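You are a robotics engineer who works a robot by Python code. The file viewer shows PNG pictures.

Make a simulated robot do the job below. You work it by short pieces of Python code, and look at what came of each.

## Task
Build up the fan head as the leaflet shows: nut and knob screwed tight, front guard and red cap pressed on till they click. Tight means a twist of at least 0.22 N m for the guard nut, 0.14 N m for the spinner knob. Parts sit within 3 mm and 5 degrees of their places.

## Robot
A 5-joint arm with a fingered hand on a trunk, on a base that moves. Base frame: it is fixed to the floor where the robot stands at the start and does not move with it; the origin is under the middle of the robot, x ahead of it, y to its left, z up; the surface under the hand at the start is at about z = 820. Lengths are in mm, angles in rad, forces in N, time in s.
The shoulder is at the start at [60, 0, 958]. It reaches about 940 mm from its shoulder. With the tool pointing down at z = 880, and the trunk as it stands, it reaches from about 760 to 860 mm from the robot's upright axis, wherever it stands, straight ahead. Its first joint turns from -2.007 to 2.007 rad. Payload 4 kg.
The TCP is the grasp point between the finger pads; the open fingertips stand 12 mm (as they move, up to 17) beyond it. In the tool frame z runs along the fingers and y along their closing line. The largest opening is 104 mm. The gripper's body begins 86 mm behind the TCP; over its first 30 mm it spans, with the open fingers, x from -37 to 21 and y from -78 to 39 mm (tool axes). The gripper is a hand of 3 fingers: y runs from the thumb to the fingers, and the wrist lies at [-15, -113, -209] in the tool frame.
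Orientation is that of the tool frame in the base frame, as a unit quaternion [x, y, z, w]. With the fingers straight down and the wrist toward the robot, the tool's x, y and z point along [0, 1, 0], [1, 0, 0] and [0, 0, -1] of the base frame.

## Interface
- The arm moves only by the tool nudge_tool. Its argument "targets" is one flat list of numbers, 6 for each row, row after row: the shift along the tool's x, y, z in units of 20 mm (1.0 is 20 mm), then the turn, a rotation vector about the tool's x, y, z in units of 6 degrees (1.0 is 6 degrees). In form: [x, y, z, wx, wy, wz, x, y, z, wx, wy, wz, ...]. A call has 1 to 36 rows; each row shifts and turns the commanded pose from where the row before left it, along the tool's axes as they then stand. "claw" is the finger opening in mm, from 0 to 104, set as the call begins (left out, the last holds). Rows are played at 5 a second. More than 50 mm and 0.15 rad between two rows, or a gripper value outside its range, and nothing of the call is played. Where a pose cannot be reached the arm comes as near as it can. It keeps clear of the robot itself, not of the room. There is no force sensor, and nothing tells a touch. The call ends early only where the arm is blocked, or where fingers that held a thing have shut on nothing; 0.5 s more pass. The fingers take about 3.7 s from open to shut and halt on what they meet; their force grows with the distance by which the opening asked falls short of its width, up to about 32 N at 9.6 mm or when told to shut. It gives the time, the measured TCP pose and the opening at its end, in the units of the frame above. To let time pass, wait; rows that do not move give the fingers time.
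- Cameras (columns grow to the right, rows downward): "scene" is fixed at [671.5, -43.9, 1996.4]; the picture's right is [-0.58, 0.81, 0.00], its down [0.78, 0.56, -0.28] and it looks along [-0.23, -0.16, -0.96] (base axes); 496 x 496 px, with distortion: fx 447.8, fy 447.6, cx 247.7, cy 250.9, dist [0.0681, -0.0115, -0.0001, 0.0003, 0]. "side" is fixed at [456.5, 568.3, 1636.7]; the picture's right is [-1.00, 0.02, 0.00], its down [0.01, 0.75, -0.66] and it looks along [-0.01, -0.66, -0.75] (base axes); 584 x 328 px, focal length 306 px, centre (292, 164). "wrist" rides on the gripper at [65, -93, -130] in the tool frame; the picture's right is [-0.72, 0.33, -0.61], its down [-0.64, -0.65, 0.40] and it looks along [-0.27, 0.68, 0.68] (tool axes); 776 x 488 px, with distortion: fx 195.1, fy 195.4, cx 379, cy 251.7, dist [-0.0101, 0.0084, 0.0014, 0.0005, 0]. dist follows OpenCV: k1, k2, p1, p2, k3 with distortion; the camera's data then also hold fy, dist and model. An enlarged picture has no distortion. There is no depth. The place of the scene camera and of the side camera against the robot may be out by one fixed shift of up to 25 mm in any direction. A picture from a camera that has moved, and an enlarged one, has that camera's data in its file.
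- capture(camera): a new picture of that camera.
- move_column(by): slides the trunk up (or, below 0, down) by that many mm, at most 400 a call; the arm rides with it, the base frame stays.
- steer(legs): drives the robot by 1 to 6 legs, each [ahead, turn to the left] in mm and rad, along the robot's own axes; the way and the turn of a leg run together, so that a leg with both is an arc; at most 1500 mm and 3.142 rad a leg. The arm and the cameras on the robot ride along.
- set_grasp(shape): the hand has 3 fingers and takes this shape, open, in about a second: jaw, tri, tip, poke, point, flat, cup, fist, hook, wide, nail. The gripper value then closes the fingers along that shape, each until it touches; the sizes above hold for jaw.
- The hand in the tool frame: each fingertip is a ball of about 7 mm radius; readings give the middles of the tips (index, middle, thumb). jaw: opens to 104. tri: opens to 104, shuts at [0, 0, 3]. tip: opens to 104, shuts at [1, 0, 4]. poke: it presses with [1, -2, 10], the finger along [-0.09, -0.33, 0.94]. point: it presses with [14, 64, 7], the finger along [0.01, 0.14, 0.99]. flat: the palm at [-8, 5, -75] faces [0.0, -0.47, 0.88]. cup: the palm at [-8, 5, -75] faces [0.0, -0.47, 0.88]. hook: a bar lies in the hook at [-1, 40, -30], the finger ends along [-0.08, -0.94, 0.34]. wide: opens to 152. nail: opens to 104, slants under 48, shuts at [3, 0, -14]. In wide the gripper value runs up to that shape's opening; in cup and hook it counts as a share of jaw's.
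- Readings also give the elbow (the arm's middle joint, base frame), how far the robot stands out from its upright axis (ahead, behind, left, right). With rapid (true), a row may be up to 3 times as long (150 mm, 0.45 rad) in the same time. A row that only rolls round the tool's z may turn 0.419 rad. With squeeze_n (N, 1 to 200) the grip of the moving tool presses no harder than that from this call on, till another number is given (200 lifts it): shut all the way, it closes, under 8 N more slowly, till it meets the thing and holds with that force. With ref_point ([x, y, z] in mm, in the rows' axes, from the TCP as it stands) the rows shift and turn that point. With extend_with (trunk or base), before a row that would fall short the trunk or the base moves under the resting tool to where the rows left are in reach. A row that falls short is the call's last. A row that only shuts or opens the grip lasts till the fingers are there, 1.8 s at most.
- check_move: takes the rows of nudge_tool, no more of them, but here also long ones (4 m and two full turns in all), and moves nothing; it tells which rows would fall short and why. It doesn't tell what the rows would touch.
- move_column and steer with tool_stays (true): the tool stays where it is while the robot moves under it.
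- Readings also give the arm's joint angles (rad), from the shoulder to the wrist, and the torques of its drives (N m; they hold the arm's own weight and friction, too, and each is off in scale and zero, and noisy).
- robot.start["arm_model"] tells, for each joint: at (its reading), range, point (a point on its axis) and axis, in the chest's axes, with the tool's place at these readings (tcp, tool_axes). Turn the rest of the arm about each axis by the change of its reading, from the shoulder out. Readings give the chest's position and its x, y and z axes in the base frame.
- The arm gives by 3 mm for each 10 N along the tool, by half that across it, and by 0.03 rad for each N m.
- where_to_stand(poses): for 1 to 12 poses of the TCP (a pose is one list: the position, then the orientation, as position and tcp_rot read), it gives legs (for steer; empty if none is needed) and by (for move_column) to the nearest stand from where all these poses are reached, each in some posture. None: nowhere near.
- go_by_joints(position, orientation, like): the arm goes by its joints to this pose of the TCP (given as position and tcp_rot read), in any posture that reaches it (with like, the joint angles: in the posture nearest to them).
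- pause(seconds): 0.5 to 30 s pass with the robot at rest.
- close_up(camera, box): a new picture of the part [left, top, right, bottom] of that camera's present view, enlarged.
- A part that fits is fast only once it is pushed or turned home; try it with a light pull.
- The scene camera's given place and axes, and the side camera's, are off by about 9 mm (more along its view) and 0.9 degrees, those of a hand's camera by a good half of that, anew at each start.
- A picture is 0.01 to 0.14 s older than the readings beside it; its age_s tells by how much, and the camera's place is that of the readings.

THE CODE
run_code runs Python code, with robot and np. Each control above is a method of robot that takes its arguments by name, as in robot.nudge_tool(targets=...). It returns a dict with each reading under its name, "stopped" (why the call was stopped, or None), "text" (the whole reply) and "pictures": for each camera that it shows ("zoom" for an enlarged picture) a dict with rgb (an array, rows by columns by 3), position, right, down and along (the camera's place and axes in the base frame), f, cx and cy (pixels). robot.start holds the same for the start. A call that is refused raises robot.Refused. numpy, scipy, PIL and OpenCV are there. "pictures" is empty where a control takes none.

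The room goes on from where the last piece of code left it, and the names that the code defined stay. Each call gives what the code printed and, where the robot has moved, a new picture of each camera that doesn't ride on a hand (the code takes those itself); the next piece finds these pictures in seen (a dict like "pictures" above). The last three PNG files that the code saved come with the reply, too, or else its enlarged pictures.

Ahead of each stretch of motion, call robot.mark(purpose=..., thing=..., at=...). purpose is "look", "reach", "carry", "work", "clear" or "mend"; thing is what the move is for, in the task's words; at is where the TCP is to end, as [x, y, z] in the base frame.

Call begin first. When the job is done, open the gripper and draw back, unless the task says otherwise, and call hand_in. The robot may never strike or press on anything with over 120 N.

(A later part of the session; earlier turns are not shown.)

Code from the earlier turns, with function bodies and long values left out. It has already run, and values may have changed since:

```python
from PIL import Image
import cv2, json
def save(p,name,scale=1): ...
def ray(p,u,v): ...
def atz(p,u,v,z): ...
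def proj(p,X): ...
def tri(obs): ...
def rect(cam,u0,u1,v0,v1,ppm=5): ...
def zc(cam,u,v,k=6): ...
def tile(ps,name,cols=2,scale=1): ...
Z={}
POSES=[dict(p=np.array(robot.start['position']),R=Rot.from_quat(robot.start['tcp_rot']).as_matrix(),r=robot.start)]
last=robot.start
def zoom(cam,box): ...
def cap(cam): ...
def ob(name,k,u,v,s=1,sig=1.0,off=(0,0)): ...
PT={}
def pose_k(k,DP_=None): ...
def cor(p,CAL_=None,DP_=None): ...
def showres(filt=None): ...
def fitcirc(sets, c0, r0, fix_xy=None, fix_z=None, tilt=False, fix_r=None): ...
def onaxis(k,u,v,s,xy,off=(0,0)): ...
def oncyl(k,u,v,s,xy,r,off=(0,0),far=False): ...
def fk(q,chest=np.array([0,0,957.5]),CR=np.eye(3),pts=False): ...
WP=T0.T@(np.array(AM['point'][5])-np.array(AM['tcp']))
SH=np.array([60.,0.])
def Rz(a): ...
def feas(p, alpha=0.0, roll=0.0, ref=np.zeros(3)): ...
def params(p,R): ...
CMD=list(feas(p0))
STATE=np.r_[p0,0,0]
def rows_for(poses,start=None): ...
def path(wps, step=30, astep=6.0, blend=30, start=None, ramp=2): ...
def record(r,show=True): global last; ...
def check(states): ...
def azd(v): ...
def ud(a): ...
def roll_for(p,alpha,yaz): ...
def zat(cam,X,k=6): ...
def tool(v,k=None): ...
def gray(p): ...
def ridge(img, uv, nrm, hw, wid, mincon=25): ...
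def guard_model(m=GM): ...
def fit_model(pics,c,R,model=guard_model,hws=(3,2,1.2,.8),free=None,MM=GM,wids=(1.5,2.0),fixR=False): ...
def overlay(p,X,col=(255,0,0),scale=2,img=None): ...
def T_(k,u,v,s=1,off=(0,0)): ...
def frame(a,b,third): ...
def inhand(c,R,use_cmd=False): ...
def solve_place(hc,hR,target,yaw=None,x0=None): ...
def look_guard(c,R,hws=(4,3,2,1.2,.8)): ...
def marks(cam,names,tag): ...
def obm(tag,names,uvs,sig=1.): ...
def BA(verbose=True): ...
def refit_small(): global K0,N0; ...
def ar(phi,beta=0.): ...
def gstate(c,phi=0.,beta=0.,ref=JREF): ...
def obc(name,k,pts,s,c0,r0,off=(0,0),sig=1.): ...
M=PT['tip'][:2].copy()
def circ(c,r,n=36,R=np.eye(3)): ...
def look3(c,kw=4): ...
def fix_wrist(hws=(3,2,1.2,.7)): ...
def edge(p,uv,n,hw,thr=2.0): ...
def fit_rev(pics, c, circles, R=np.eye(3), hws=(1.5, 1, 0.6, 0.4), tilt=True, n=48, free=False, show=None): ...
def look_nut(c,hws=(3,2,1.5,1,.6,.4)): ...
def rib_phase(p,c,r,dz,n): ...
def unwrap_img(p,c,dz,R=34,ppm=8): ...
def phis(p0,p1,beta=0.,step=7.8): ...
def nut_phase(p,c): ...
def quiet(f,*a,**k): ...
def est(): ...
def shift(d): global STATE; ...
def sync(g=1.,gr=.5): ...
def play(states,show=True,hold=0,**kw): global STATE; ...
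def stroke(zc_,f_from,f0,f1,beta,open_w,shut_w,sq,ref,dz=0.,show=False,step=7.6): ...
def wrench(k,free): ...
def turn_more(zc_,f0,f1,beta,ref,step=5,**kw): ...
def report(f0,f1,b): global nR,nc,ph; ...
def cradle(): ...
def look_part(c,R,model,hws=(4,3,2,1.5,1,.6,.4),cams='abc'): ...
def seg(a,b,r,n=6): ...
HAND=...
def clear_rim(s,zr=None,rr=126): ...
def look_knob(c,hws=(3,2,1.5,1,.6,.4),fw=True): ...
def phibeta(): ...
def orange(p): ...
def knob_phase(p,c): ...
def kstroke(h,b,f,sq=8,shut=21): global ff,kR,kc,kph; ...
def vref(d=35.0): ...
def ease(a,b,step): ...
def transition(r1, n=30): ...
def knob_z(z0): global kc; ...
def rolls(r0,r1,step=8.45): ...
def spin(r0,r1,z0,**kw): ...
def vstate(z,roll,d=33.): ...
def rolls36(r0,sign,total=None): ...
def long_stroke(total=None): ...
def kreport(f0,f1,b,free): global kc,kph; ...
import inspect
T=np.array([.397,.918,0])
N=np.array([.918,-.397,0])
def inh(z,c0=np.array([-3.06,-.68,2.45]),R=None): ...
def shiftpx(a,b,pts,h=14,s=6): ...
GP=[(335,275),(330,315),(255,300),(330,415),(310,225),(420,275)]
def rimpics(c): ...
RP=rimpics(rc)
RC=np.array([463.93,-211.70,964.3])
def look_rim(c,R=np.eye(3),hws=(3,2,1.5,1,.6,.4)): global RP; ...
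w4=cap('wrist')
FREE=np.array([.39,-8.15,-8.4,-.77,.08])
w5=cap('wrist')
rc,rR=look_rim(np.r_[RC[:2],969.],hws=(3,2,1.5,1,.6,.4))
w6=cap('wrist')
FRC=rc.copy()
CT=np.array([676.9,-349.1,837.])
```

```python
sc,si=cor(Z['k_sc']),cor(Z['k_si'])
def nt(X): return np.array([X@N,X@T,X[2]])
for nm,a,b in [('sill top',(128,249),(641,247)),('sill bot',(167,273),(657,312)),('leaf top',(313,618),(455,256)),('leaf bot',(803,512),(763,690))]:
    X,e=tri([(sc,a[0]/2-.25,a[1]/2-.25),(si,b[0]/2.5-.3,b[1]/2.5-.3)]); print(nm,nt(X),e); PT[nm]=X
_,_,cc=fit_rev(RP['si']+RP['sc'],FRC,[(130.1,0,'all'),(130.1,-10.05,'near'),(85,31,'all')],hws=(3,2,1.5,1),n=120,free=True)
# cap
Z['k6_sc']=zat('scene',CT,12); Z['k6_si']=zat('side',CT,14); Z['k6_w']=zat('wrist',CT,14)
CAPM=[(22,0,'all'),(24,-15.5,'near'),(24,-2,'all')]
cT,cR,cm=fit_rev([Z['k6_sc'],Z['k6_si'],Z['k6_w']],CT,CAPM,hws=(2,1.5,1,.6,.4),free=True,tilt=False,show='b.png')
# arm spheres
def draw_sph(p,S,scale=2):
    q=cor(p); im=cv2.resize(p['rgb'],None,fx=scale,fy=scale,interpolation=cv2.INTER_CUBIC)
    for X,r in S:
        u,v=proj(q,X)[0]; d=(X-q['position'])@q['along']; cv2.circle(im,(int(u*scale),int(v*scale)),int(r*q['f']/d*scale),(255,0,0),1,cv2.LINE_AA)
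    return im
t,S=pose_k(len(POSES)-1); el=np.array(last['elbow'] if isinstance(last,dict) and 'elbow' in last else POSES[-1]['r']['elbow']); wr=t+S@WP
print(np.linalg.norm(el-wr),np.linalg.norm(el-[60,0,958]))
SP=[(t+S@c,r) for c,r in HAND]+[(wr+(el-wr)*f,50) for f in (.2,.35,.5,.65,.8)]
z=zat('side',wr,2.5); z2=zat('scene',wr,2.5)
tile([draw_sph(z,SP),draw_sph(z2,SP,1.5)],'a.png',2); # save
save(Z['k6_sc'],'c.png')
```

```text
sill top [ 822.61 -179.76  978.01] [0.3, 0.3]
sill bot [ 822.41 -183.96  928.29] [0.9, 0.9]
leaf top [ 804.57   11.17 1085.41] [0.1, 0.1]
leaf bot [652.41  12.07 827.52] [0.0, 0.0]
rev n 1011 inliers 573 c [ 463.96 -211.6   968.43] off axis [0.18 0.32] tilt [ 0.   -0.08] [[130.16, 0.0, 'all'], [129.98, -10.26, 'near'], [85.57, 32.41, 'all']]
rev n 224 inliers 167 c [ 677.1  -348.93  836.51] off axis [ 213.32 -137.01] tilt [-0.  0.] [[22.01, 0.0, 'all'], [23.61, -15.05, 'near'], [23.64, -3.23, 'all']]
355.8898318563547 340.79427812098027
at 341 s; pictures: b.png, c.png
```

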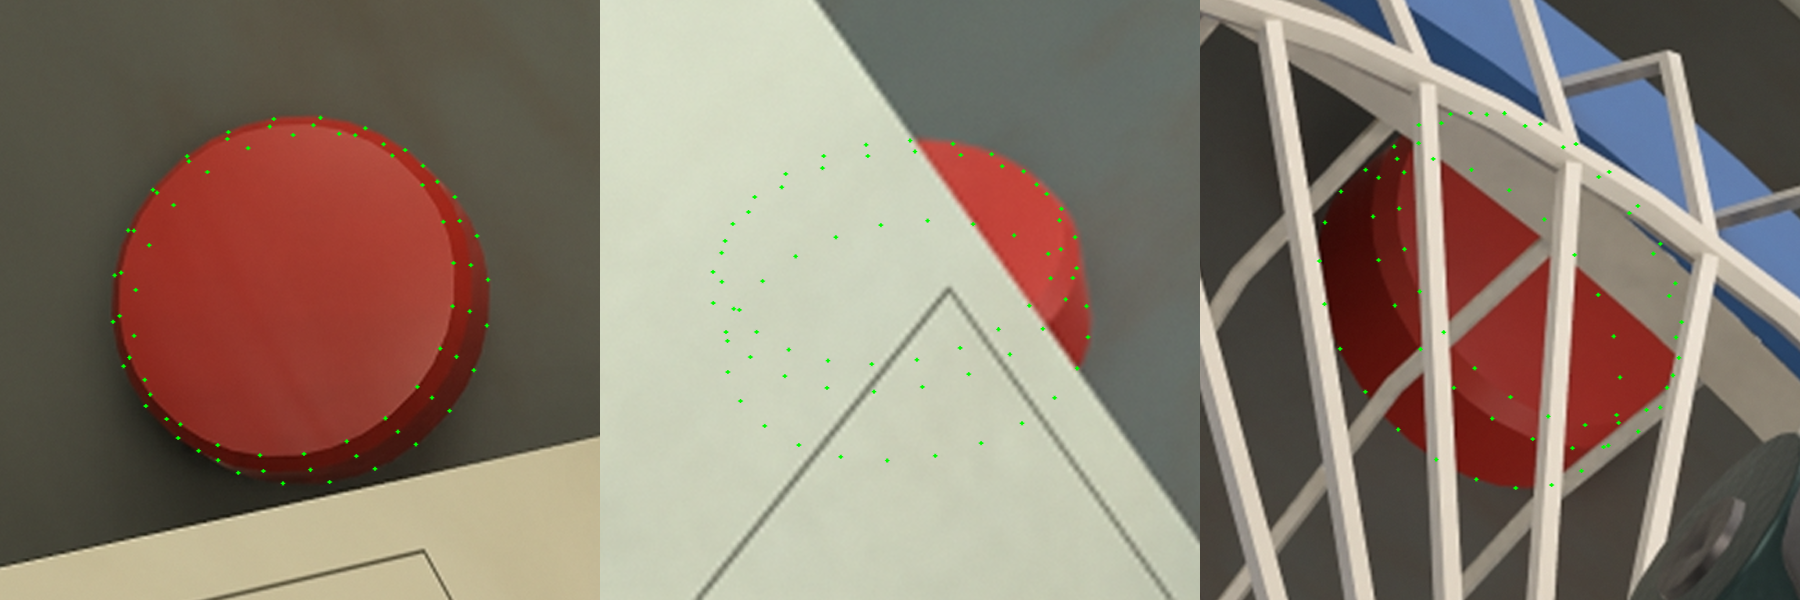

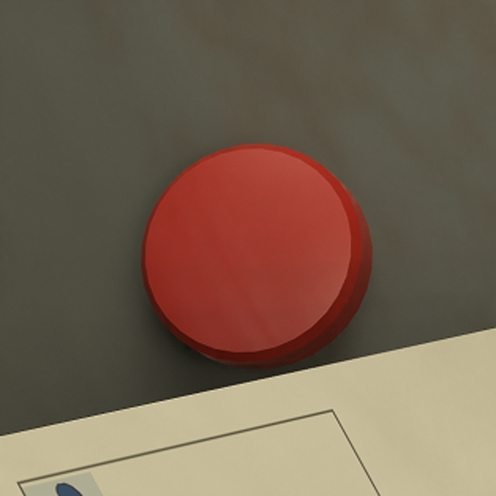

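View /workdir/runs/start0/a.png

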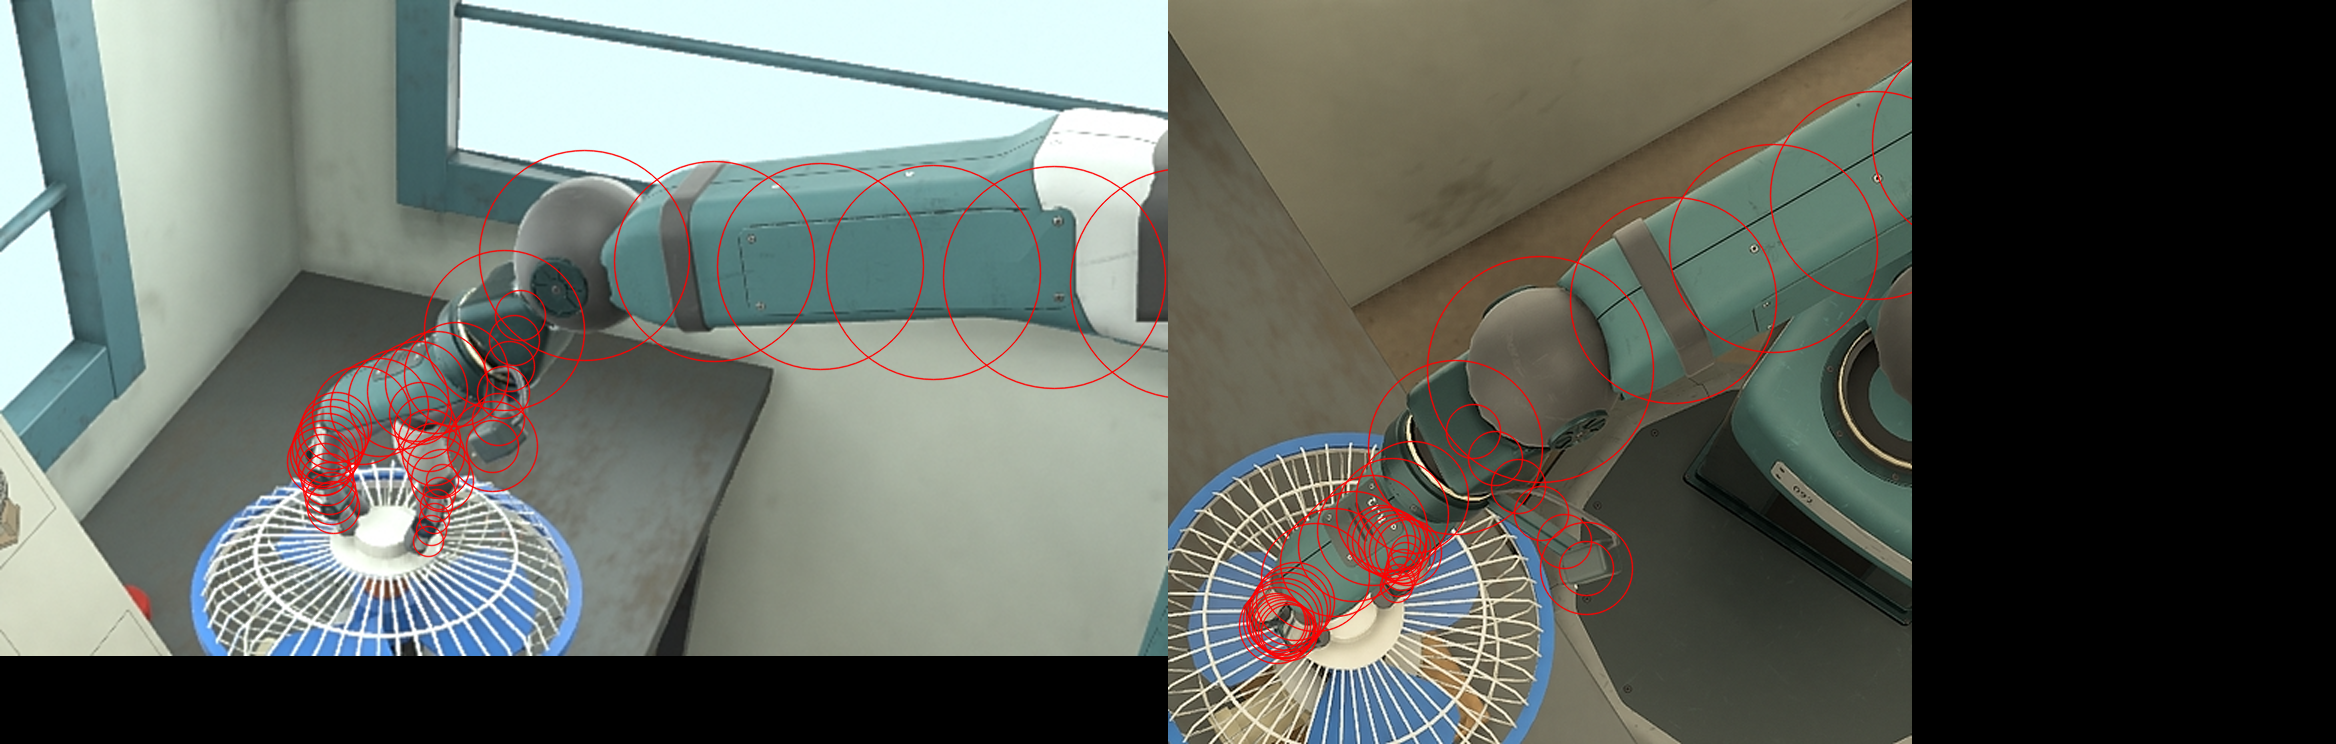

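```python
PROF=np.array([(0,1017),(20,1017),(20,1006),(36,1006),(86,1002),(118,986),(124,969),(130,968.5),(130,958),(120,938),(90,918),(0,912)],float)
def dpoly(p,Pl):
    a=Pl[:-1];b=Pl[1:];u=np.clip(((p-a)*(b-a)).sum(1)/((b-a)**2).sum(1),0,1); d=np.linalg.norm(a+(b-a)*u[:,None]-p,axis=1).min()
    return -d if cv2.pointPolygonTest(Pl.astype(np.float32),(float(p[0]),float(p[1])),False)>0 else d
LEAF=np.array([(648,820),(805,1087),(840,1087),(840,820),(648,820)],float)
SILL=np.array([(835,800),(835,928),(822,928),(822,978),(832,978),(832,1500),(1000,1500),(1000,800),(835,800)],float)
def body(s,zs=958.):
    p,R=feas(s[:3],s[3],s[4]); out=[]
    for i,(c,r) in enumerate(HAND): out.append((p+R@c,{8:43,7:42}.get(i,r)))
    wr=p+R@WP; sh=np.r_[SH,zs]; d=wr-sh; D=np.linalg.norm(d); h=np.linalg.norm(d[:2]); A=np.arccos((340**2+D*D-357**2)/(2*340*D))+np.arctan2(d[2],h)
    el=sh+340*np.r_[np.cos(A)*d[:2]/h,np.sin(A)]
    return out+[(wr+(el-wr)*f,42) for f in (.1,.2,.3,.4,.5,.6)]
def clr(s,zs=958.):
    B=body(s,zs); f=[dpoly(np.array([np.linalg.norm(X[:2]-M),X[2]]),PROF)-r for X,r in B]
    l=[np.hypot(max(dpoly(np.array([X@N,X[2]]),LEAF),0),max(11-X@T,0))-r for X,r in B]
    w_=[dpoly(np.array([X@N,X[2]]),SILL)-r for X,r in B]
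    return [(round(min(x)),int(np.argmin(x))) for x in (f,l,w_)]
CREF=np.array([-2.3,-0.8,3.6])
for phi in (-10,0,10):
    for beta in (-1,1,3,5,8):
        s=gstate(cT-[0,0,5],phi,beta,ref=CREF); p,R=feas(s[:3],s[3],s[4])
        tips=p+np.array([[5.6,26,3.9],[-11.4,26.8,4.1],[.4,-28.5,3.3]])@R.T
        print(phi,beta,s,clr(s),tips[:,2]-821.5)
```

```text
-10 -1 [ 678.66 -346.38  834.67   -2.11  -15.97] [(-13, 0), (20, 14), (12, 32)] [ 8.81 11.58  9.35]
-10 1 [ 678.74 -346.4   834.64   -0.17  -16.7 ] [(-10, 0), (19, 14), (11, 32)] [ 7.87 10.61 10.32]
-10 3 [ 678.81 -346.41  834.61    1.78  -17.5 ] [(-7, 0), (19, 14), (10, 32)] [ 6.94  9.65 11.28]
-10 5 [ 678.88 -346.41  834.57    3.72  -18.37] [(-3, 0), (18, 14), (9, 32)] [ 6.01  8.68 12.25]
-10 8 [ 678.97 -346.41  834.51    6.61  -19.87] [(2, 0), (17, 14), (8, 32)] [ 4.63  7.24 13.69]
0 -1 [ 678.91 -347.32  835.12   -1.      0.  ] [(6, 0), (35, 10), (11, 32)] [10.17  9.99  9.82]
0 1 [ 679.01 -347.39  835.09    1.      0.  ] [(12, 0), (35, 10), (9, 32)] [ 9.24  9.02 10.79]
0 3 [ 679.12 -347.45  835.06    3.      0.  ] [(17, 0), (36, 9), (8, 32)] [ 8.3   8.06 11.76]
0 5 [ 679.23 -347.51  835.02    5.      0.  ] [(23, 0), (33, 0), (7, 32)] [ 7.37  7.1  12.72]
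0 8 [ 679.39 -347.61  834.96    8.      0.  ] [(32, 0), (28, 0), (5, 32)] [ 5.98  5.67 14.16]
10 -1 [ 678.77 -348.26  835.46   -2.12   15.98] [(6, 7), (35, 0), (15, 32)] [11.55  8.42 10.29]
10 1 [ 678.87 -348.37  835.44   -0.17   16.7 ] [(11, 7), (32, 0), (14, 32)] [10.61  7.45 11.25]
10 3 [ 678.98 -348.49  835.4     1.78   17.5 ] [(17, 7), (28, 0), (13, 32)] [ 9.68  6.49 12.22]
10 5 [ 679.08 -348.61  835.37    3.72   18.37] [(22, 7), (25, 0), (12, 32)] [ 8.74  5.54 13.18]
10 8 [ 679.22 -348.81  835.3     6.61   19.87] [(30, 7), (18, 0), (11, 32)] [ 7.34  4.11 14.62]
at 341 s; pictures: none, as the robot has not moved
```

```python
for u,v in ((886,153),(612,467),(750,309)): print(nt(atz(si,u/2.5-.3,v/2.5-.3,821.5)))
wq=cor(Z['k_w'])
for u,v in ((661,399),(820,538)): print(nt(atz(wq,u/2-.25,v/2-.25,821.5)))
for u,v,z_ in ((778,265,928.3),(966,448,928.3),(858,175,978),(1055,388,978)): print(nt(atz(wq,u/2-.25,v/2-.25,z_)))
for u,v,z_ in ((322,612,978),(343,608,928.3)): print(nt(atz(sc,u/2-.25,v/2-.25,z_)))
X=np.array([t+S@[5,y,z_] for y in (30,40,50,60,70) for z_ in range(-100,11,10)])
z=zat('side',t+S@[0,0,-60],6); z2=zat('side',t+S@[60,-100,-140],8)
im=overlay(z,X,scale=2.5); Image.fromarray(im).save('a.png'); Image.fromarray(draw_sph(z2,SP[:1],2)).save('b.png')
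save(zat('wrist',np.array([820,-100,0])[0]*N-100*T+[0,0,900],3),'c.png')
```

```text
[ 857.99 -593.94  821.5 ]
[ 852.97 -146.8   821.5 ]
[ 855.17 -350.81  821.5 ]
[853.65 -14.61 821.5 ]
[ 855.7  -117.38  821.5 ]
[823.35  -2.46 928.3 ]
[ 825.11 -108.99  928.3 ]
[816.32   1.98 978.  ]
[ 813.54 -104.5   978.  ]
[821.26 -16.6  978.  ]
[822.85 -26.56 928.3 ]
at 341 s; pictures: a.png, b.png, c.png
```

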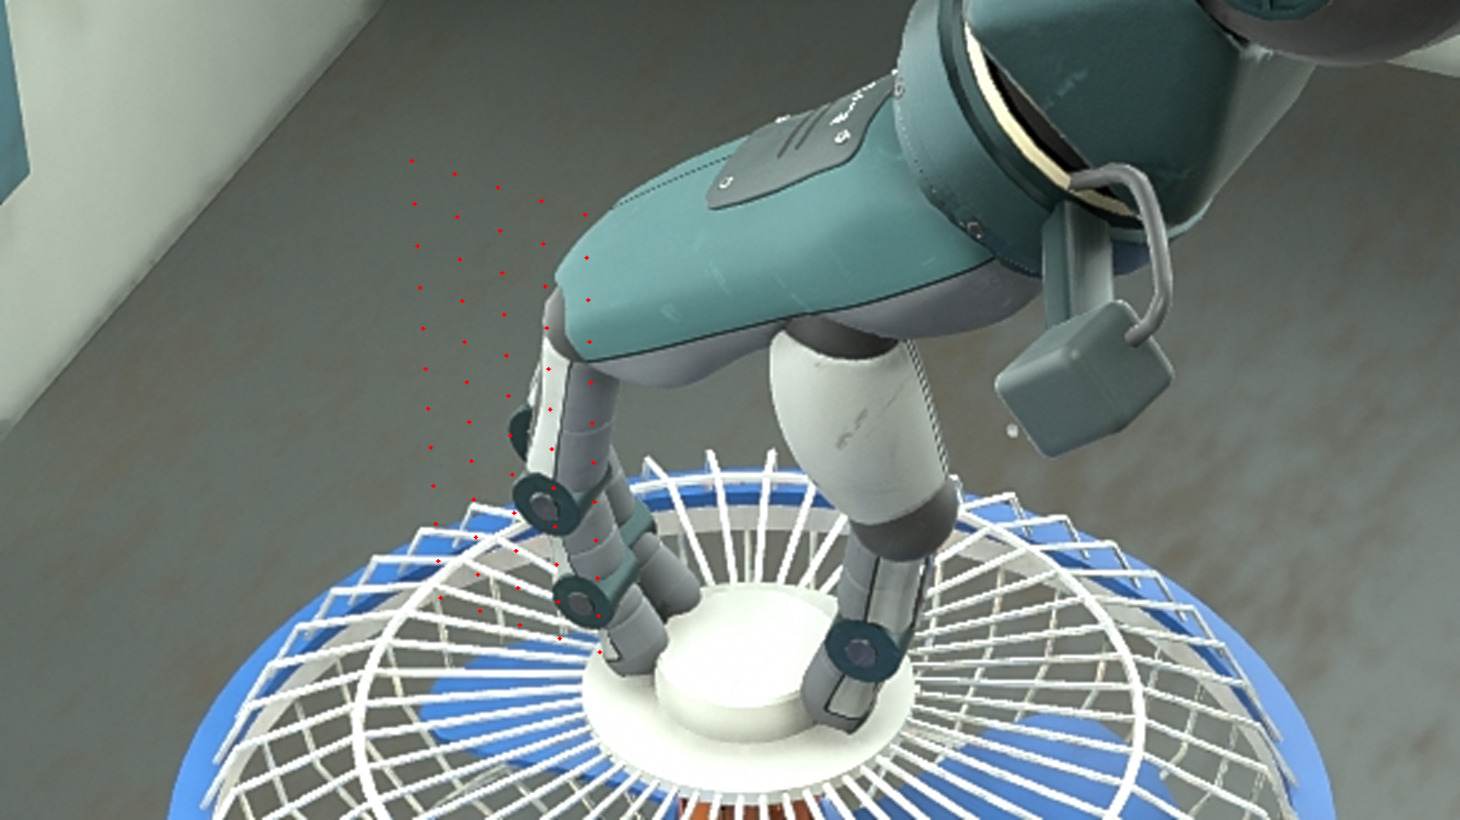

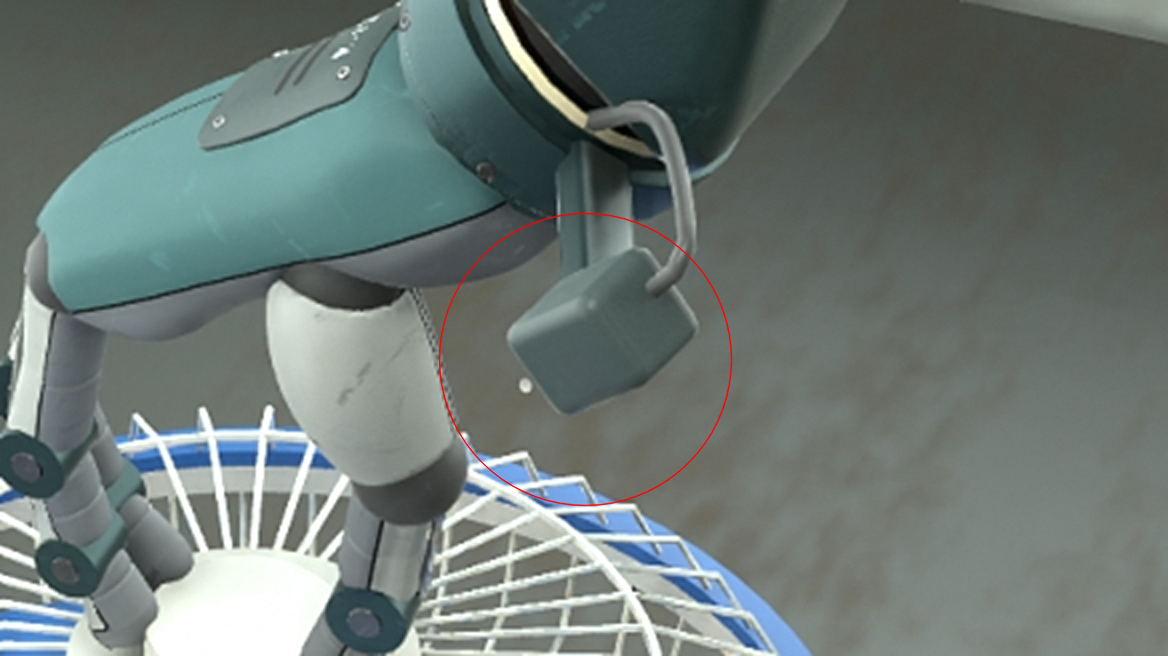

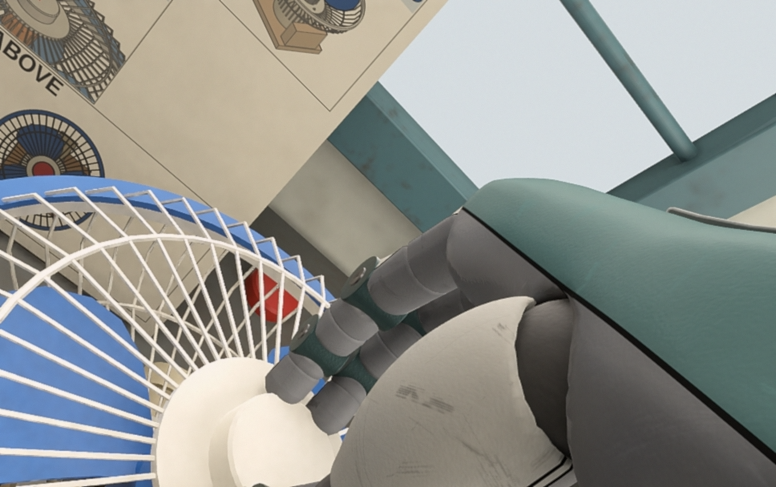

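```python
SILL=np.array([(852,800),(852,927),(821,927),(821,982),(832,982),(832,1500),(1000,1500),(1000,800),(852,800)],float)
sG=gstate(cT-[0,0,5],0,2,ref=CREF); print(sG,nt(sG[:3]),clr(sG))
for z_ in (845,860,880,900,930,960,990,1020,1040):
    best=[]
    for dn in range(0,-140,-4):
        s=sG+np.r_[N*dn,0,0]; s[2]=z_; c=clr(s); best.append((min(x[0] for x in c),dn,c))
    print(z_,max(best,key=lambda b:b[0]),[b[1] for b in best if b[0]>=15][::100],[b[1] for b in best if b[0]>=15][-1:])
```

```text
[ 679.07 -347.42  835.08    2.      0.  ] [761.31 -49.34 835.08] [(15, 0), (36, 9), (16, 14)]
845 (14, -4, [(15, 0), (36, 10), (14, 27)]) [] []
860 (17, -12, [(18, 0), (36, 11), (17, 29)]) [-12] [-16]
880 (21, -24, [(23, 0), (37, 12), (21, 32)]) [-20] [-40]
900 (31, -36, [(31, 20), (38, 14), (31, 32)]) [-20] [-52]
930 (31, -36, [(31, 20), (39, 14), (31, 32)]) [-20] [-52]
960 (36, -40, [(39, 25), (43, 29), (36, 32)]) [-20] [-64]
990 (44, -40, [(45, 26), (44, 32), (46, 32)]) [-12] [-76]
1020 (50, -52, [(51, 26), (50, 32), (58, 32)]) [-12] [-120]
1040 (58, -60, [(60, 26), (58, 32), (66, 32)]) [-12] [-136]
at 341 s; pictures: none, as the robot has not moved
```

```python
def sdn(dn,z_,base=None):
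    s=(sG if base is None else base)+np.r_[N*dn,0,0]; s[2]=z_; return s
up=STATE+np.r_[0,0,24,0,0]
wps=[up,sdn(-140,1056),sdn(-46,1005),sdn(-36,902),sdn(-20,872)]
P=path(wps,step=28,blend=35); print(len(P))
for s in P: print(s,clr(s))
check(P)
```

```text
16
[ 465.06 -208.77 1030.21   -1.5    -1.33] [(3, 38), (181, 38), (259, 32)]
[ 470.09 -213.65 1045.2    -1.29   -1.25] [(19, 26), (183, 38), (253, 32)]
[ 489.02 -232.04 1048.26   -0.52   -0.96] [(21, 26), (165, 38), (227, 32)]
[ 508.03 -250.52 1050.65    0.26   -0.66] [(24, 26), (147, 38), (202, 32)]
[ 527.07 -268.99 1053.      1.04   -0.37] [(38, 26), (131, 38), (177, 32)]
[ 547.47 -286.07 1051.92    1.66   -0.13] [(40, 26), (114, 38), (151, 32)]
[ 569.32 -299.56 1044.38    1.97   -0.01] [(37, 26), (95, 38), (126, 32)]
[ 591.1  -309.37 1032.04    2.      0.  ] [(36, 26), (75, 38), (102, 32)]
[ 612.71 -318.72 1019.03    2.      0.  ] [(36, 26), (59, 32), (78, 32)]
[ 630.41 -326.38 1000.58    2.      0.  ] [(40, 26), (47, 32), (59, 32)]
[ 639.26 -330.2   975.69    2.      0.  ] [(37, 26), (44, 31), (44, 32)]
[ 641.84 -331.32  948.93    2.      0.  ] [(34, 20), (42, 14), (35, 32)]
[ 644.22 -332.35  922.15    2.      0.  ] [(28, 20), (38, 14), (33, 32)]
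[ 649.56 -334.66  895.99    2.      0.  ] [(34, 0), (37, 13), (27, 32)]
[ 656.83 -337.8   879.91    2.      0.  ] [(23, 0), (37, 12), (21, 32)]
[ 660.71 -339.48  872.      2.      0.  ] [(19, 0), (37, 12), (20, 31)]
16 rows: every row is in reach
fingertips at the last pose, as now bent (base frame): [[682.0, -346.0, 866.0], [675.0, -361.0, 866.0], [640.0, -328.0, 868.0]]
at 341 s; pictures: scene, side
```

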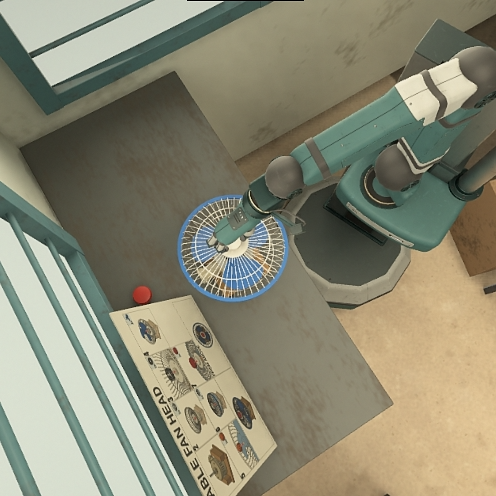

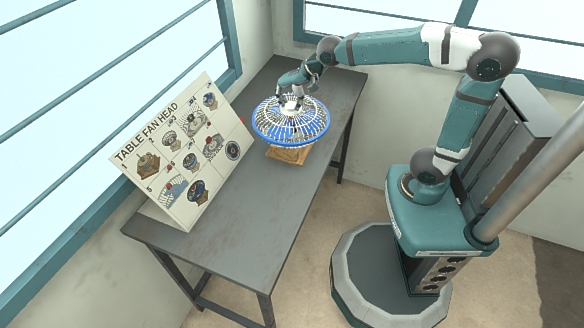

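```python
robot.mark(purpose='clear',thing='front guard',at=[float(x) for x in up[:3]])
play([],hold=1,claw=48)
sync()
robot.mark(purpose='reach',thing='red cap',at=[float(x) for x in sG[:3]])
up=STATE+np.r_[0,0,24,0,0]
P=path([up]+wps[1:],step=28,blend=35)
play(P,claw=62)
CAPM=[(22,0,'all'),(23.6,-15.05,'near'),(23.6,-3.1,'all')]
Z['a']=zat('wrist',cT,5); Z['b']=zat('side',tool([0,-60,-100]),4); Z['c']=zat('scene',tool([0,-60,-100]),4)
c2,R2,cm=fit_rev([Z['a']],cT,CAPM,hws=(3,2,1.5,1,.6,.4),free=True,tilt=False)
c2,R2,cm=fit_rev([Z['a'],Z['k6_sc'],Z['k6_si'],Z['k6_w']],cT,CAPM,hws=(3,2,1.5,1,.6,.4),free=True,tilt=False)
c2,R2=fit_rev([Z['a']],cT,CAPM,hws=(3,2,1.5,1,.6,.4),tilt=False)
save(Z['a'],'a.png',1.5); save(Z['b'],'b.png',2); save(Z['c'],'c.png',2)
print(est()[0]-CMD[0])
```

```text
k 107 t 342.3 stopped None pos [ 465.7 -209.9 1021.5] err [ 0.64 -1.13  0.26] rot err mrad [ 2.71  2.72 -2.34] w 47.2 
  tips [[6.0, 32.3, 3.7], [-11.6, 30.7, 4.4], [0.0, -31.8, 2.3]] q [0.508, -0.141, 0.0, 2.018, 0.0, 0.595, -0.023] tau [0.41, -7.26, 0.31, -7.36, 0.01, -0.56, 0.07] chest [-0.1, 0.1, 958.4]
k 108 t 345.9 stopped None pos [ 662.  -340.6  870. ] err [ 1.29 -1.12 -2.  ] rot err mrad [ 7.2   2.76 -5.13] w 60.5 
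  tips [[6.8, 37.7, 4.2], [-11.1, 38.1, 4.4], [0.1, -39.6, 3.0]] q [0.536, 0.696, 0.0, 1.293, 0.0, 0.546, 0.007] tau [0.31, -21.16, 0.23, -6.76, 0.05, -0.59, 0.1] chest [0.0, 0.0, 958.4]
rev n 107 inliers 98 c [ 676.87 -349.24  836.62] off axis [ 213.09 -137.32] tilt [-0.  0.] [[22.01, 0.0, 'all'], [23.62, -14.96, 'near'], [23.69, -2.95, 'all']]
rev n 324 inliers 193 c [ 677.06 -348.96  836.56] off axis [ 213.28 -137.04] tilt [-0.  0.] [[22.01, 0.0, 'all'], [23.67, -14.85, 'near'], [23.63, -3.17, 'all']]
rev n 105 inliers 99 c [ 676.8  -349.13  836.83] off axis [ 213.02 -137.21] tilt [-0.  0.] 
[ 1.16 -0.58 -1.17]
at 346 s; pictures: scene, side, a.png, b.png, c.png
```

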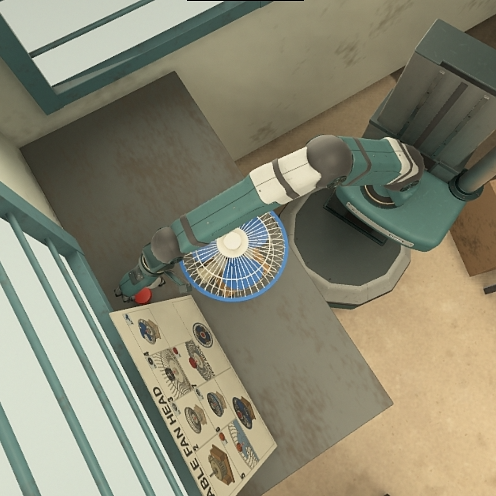

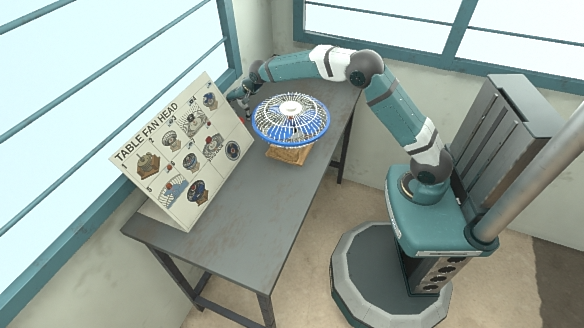

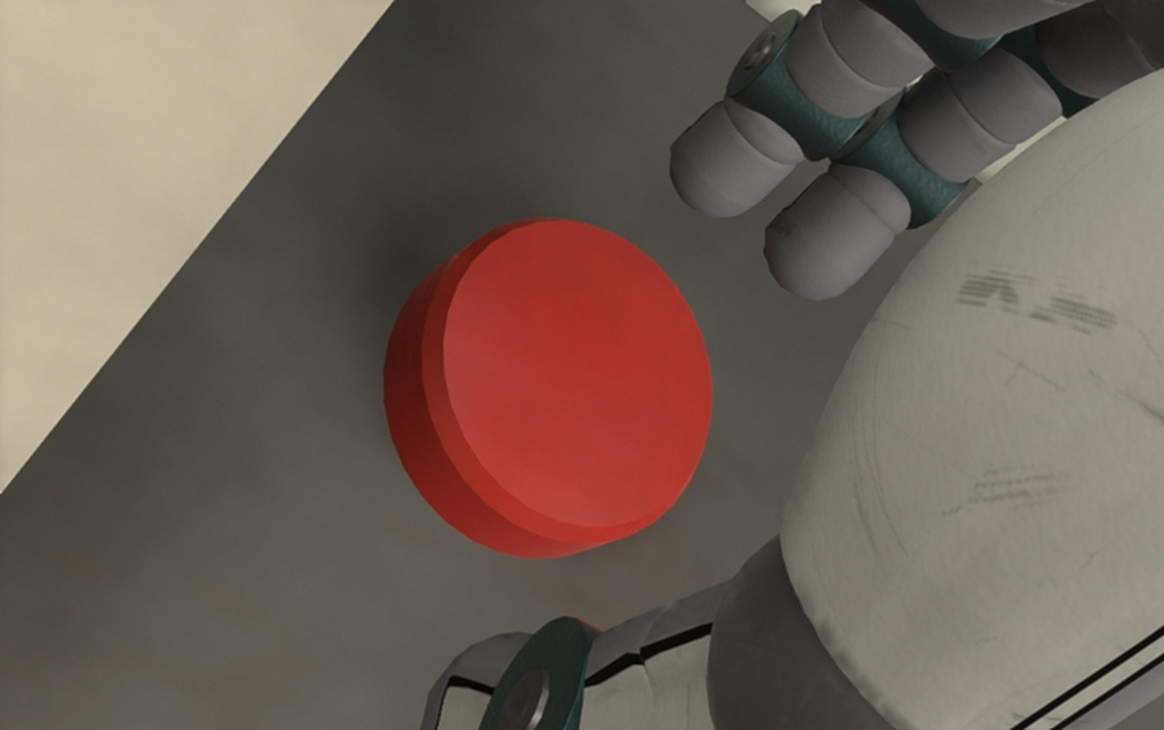

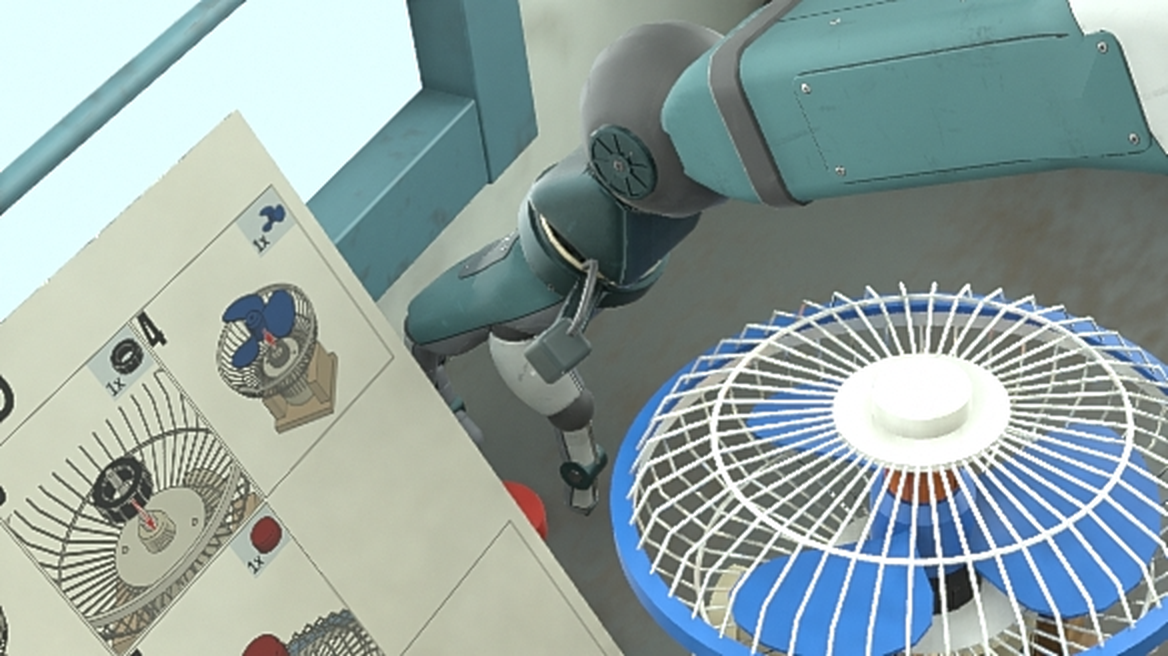

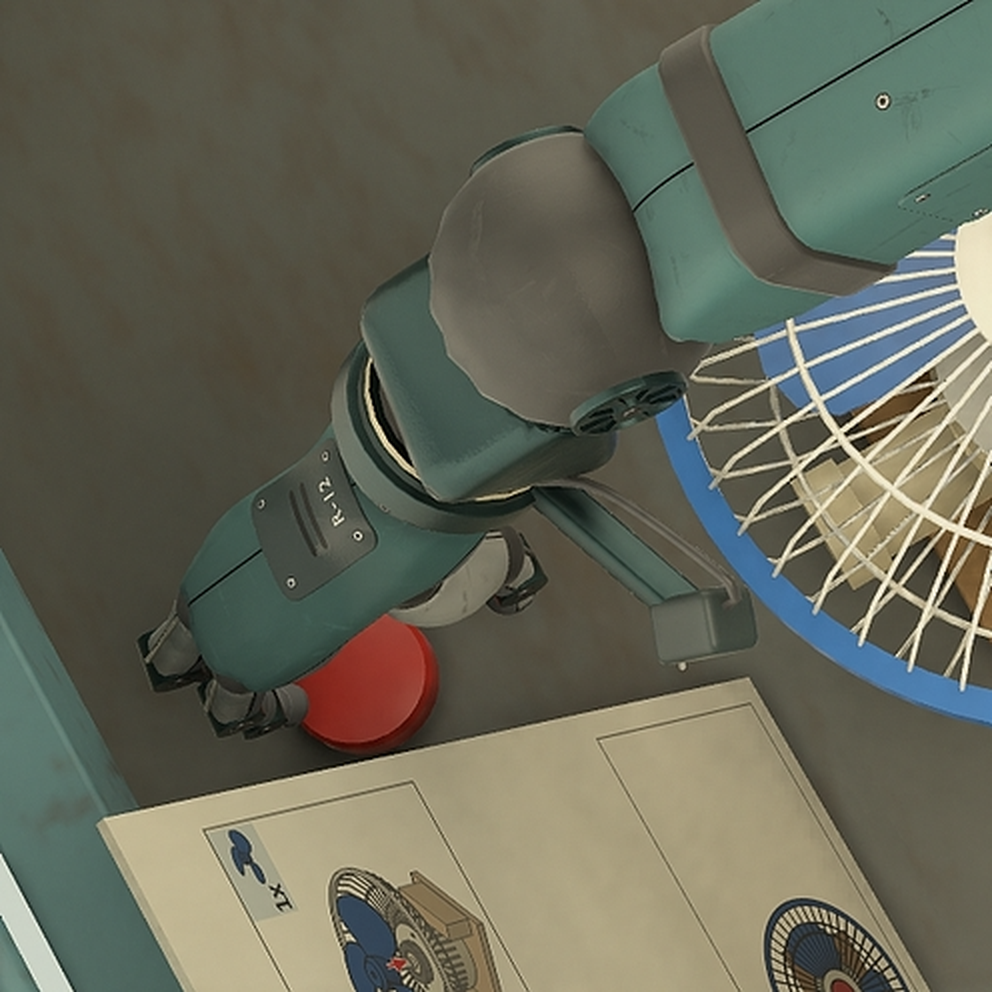

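```python
sync(); shift(np.array([.1,-.3,-.6]))
cT=np.array([676.95,-349.05,836.65])
sG=gstate(cT-[0,0,5.2],0,1.2,ref=CREF); print(sG,clr(sG))
P=path([sdn(-3,850),sG],step=14,blend=8); print(P)
play(P)
Z['a']=zat('wrist',cT,5)
c2,R2=fit_rev([Z['a']],cT,CAPM,hws=(3,2,1.5,1,.6,.4),tilt=False); print(inhand(c2,R2)[0], np.degrees(inhand(c2,R2)[1][:2,2]))
print(tool(POSES[-1]['r']['fingertips'])-c2,est()[0]-CMD[0])
save(Z['a'],'a.png',1.5); save(zat('scene',tool([0,-60,-100]),4),'c.png',1.5)
```

```text
[ 678.87 -347.51  835.03    1.2     0.  ] [(12, 0), (36, 10), (17, 14)]
[[ 664.46 -341.41  866.66    1.86    0.  ]
 [ 669.46 -343.52  859.51    1.58    0.  ]
 [ 675.98 -346.27  848.13    1.24    0.  ]
 [ 678.06 -347.16  839.44    1.2     0.  ]
 [ 678.87 -347.51  835.03    1.2     0.  ]]
k 109 t 347.4 stopped None pos [ 677.2 -346.1  834.5] err [-1.67  1.41 -0.53] rot err mrad [-1.95  3.03  2.31] w 60.5 
  tips [[6.8, 37.7, 4.2], [-11.1, 38.1, 4.4], [0.1, -39.6, 3.0]] q [0.532, 0.782, 0.0, 1.255, 0.0, 0.483, -0.002] tau [0.6, -22.03, 0.0, -6.89, -0.01, -0.6, 0.07] chest [-0.1, 0.1, 958.4]
rev n 76 inliers 73 c [ 677.18 -349.63  836.1 ] off axis [ 213.4  -137.71] tilt [0. 0.] 
[-3.06  1.73 -1.63] [-0.18 -1.29]
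[[ 35.88  -9.65  -6.67]
 [ 27.16 -25.29  -6.82]
 [-34.14  23.68  -3.7 ]] [-1.57  1.51 -0.28]
at 347 s; pictures: scene, side, a.png, c.png
```

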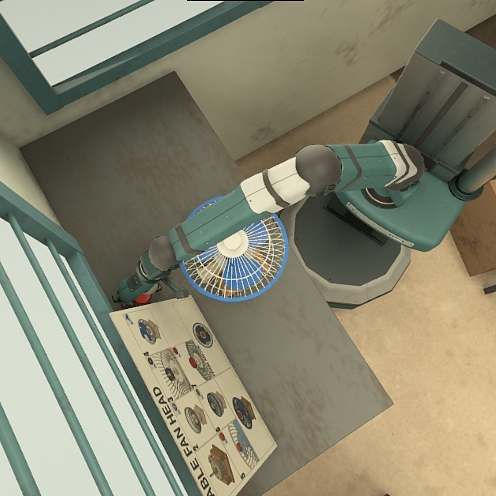

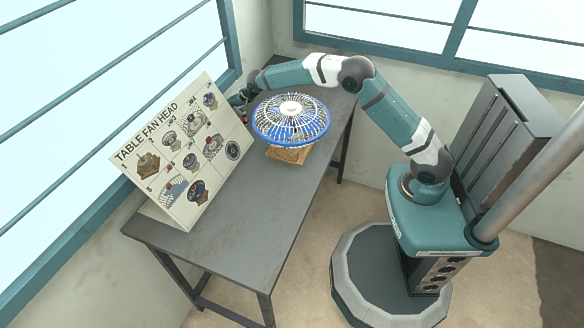

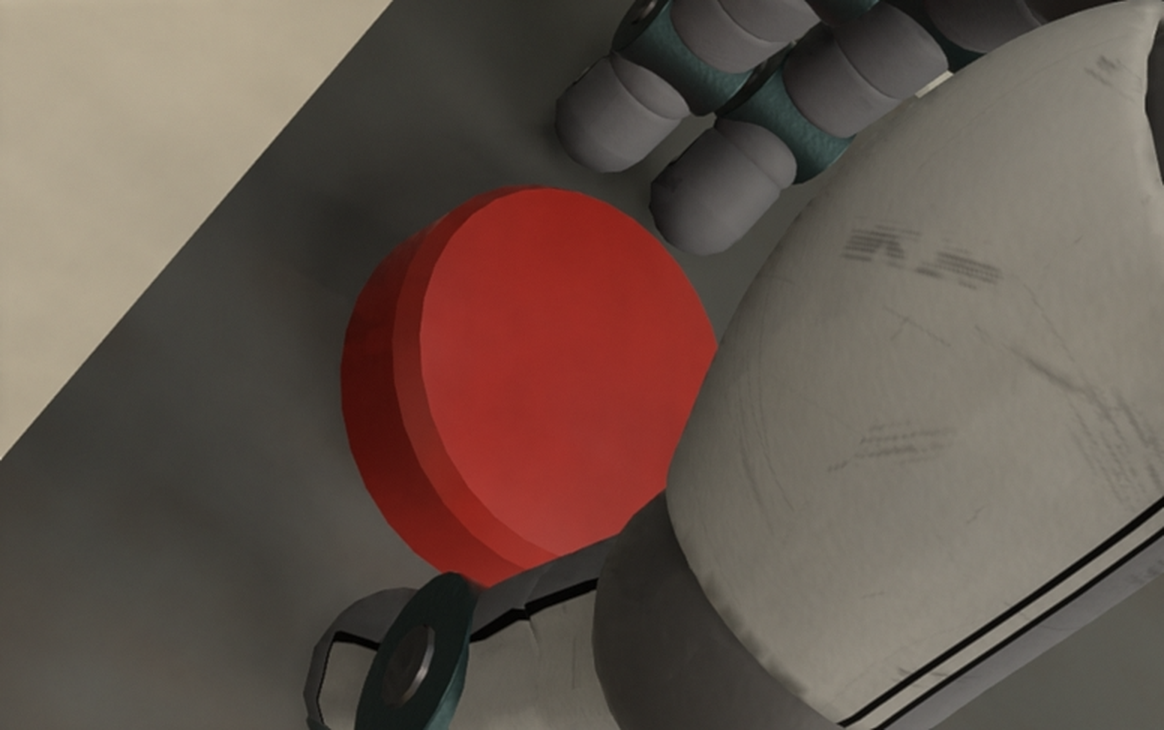

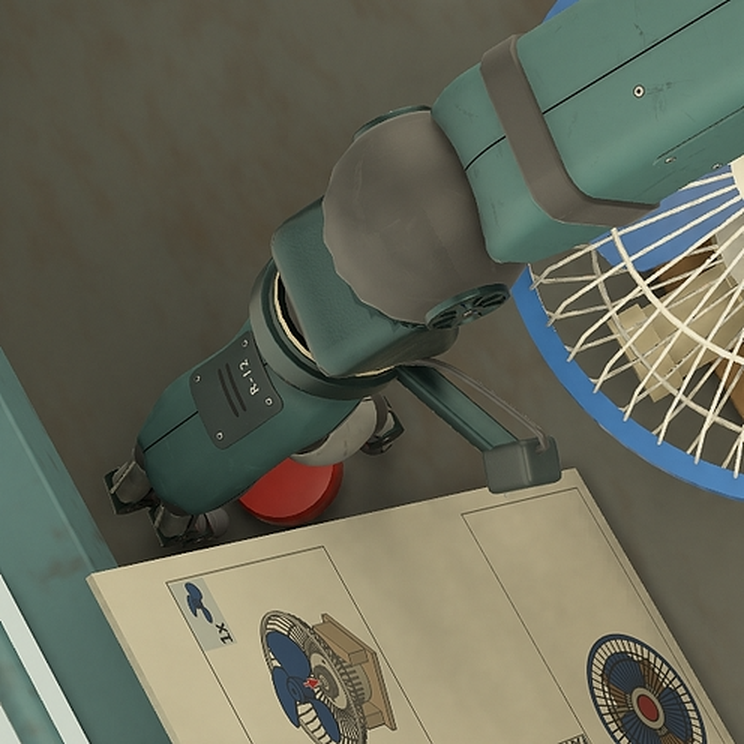

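```python
d=CMD[1]@np.array([-.6,2.3,0]); d[2]=0
play([STATE+np.r_[d,0,0]]*4,claw=35,squeeze_n=18)
Z['a']=zat('wrist',cT,5)
c2,R2=fit_rev([Z['a']],cT,CAPM,hws=(3,2,1.5,1,.6,.4)); print(inhand(c2,R2)[0], np.degrees(inhand(c2,R2)[1][:2,2]))
print(tool(POSES[-1]['r']['fingertips'])-c2,est()[0]-CMD[0])
save(Z['a'],'a.png',1.5)
```

```text
k 110 t 348.6 stopped None pos [ 678.1 -348.6  836.7] err [-2.45  0.6   1.67] rot err mrad [-1.95  3.03  3.16] w 40.7 
  tips [[5.4, 26.7, 4.0], [-10.8, 28.4, 3.0], [0.0, -26.7, 3.9]] q [0.534, 0.787, 0.0, 1.243, 0.0, 0.49, -0.003] tau [0.86, -19.94, 0.2, -6.39, 0.02, -0.19, 0.02] chest [-0.2, 0.2, 958.5]
rev n 65 inliers 60 c [ 676.9  -350.68  837.13] off axis [ 213.12 -138.76] tilt [-2.89  1.03] 
[-2.41  0.01 -0.42] [-0.76 -4.31]
[[ 26.87  -6.74  -5.05]
 [ 20.15 -21.58  -4.04]
 [-21.91  15.63  -3.73]] [-2.32  0.82  1.37]
at 349 s; pictures: scene, side, a.png
```

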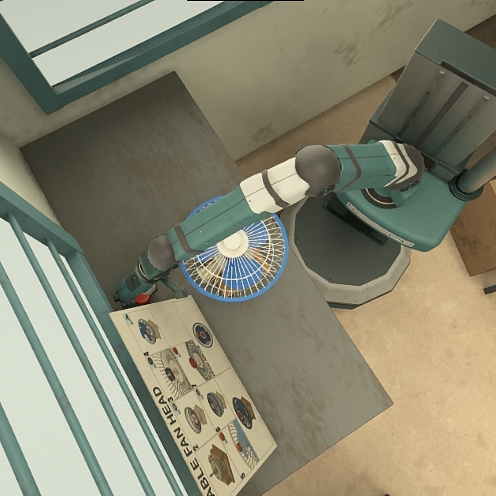

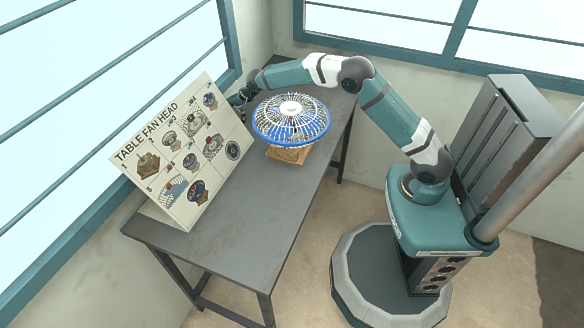

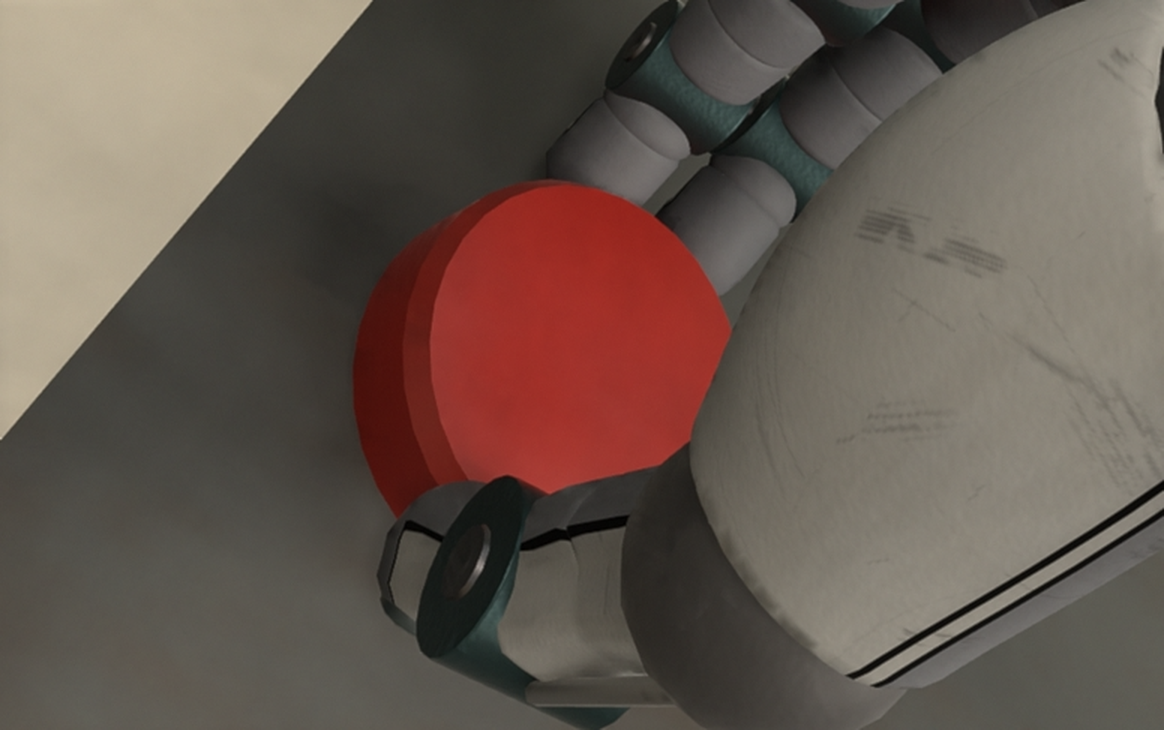

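```python
hcap,hcR=inhand(c2,R2)
robot.mark(purpose='carry',thing='red cap',at=[465.,-210.,1021.])
sL=STATE.copy()
play([sL+np.r_[-N*a_+[0,0,z_],0,0] for a_,z_ in ((.5,3),(2,8),(4,13))])
def look_cap():
    global hcap,hcR
    t,S=pose_k(len(POSES)-1); Z['a']=zat('wrist',t+S@hcap,5)
    c2,R2=fit_rev([Z['a']],t+S@hcap,CAPM,R=S@hcR,hws=(2,1.5,1,.6,.4),n=96); hcap,hcR=inhand(c2,R2); print('in hand',hcap,np.degrees(hcR[:2,2])); return c2,R2
c2,R2=look_cap()
print((tool(POSES[-1]['r']['fingertips'])-c2)@R2,est()[0]-CMD[0])
save(Z['a'],'a.png',1.5); save(zat('side',c2,12),'b.png',2)
```

```text
k 111 t 349.6 stopped None pos [ 674.8 -346.8  848.2] err [-2.08  0.81  0.17] rot err mrad [-0.95  1.3   3.85] w 39.4 
  tips [[5.4, 26.7, 4.0], [-11.6, 28.4, 4.2], [0.0, -26.7, 3.9]] q [0.534, 0.757, 0.0, 1.258, 0.0, 0.501, -0.003] tau [0.68, -21.69, 0.25, -7.17, 0.0, -0.58, 0.05] chest [-0.1, 0.1, 958.4]
rev n 133 inliers 125 c [ 672.61 -348.84  849.21] off axis [ 208.83 -136.92] tilt [-3.99  0.51] 
in hand [-2.86 -0.88 -0.98] [-1.67 -4.93]
[[ 27.41  -6.71  -7.58]
 [ 20.27 -22.23  -7.43]
 [-21.17  15.6   -2.72]] [-1.95  1.11  0.75]
at 350 s; pictures: scene, side, a.png, b.png
```

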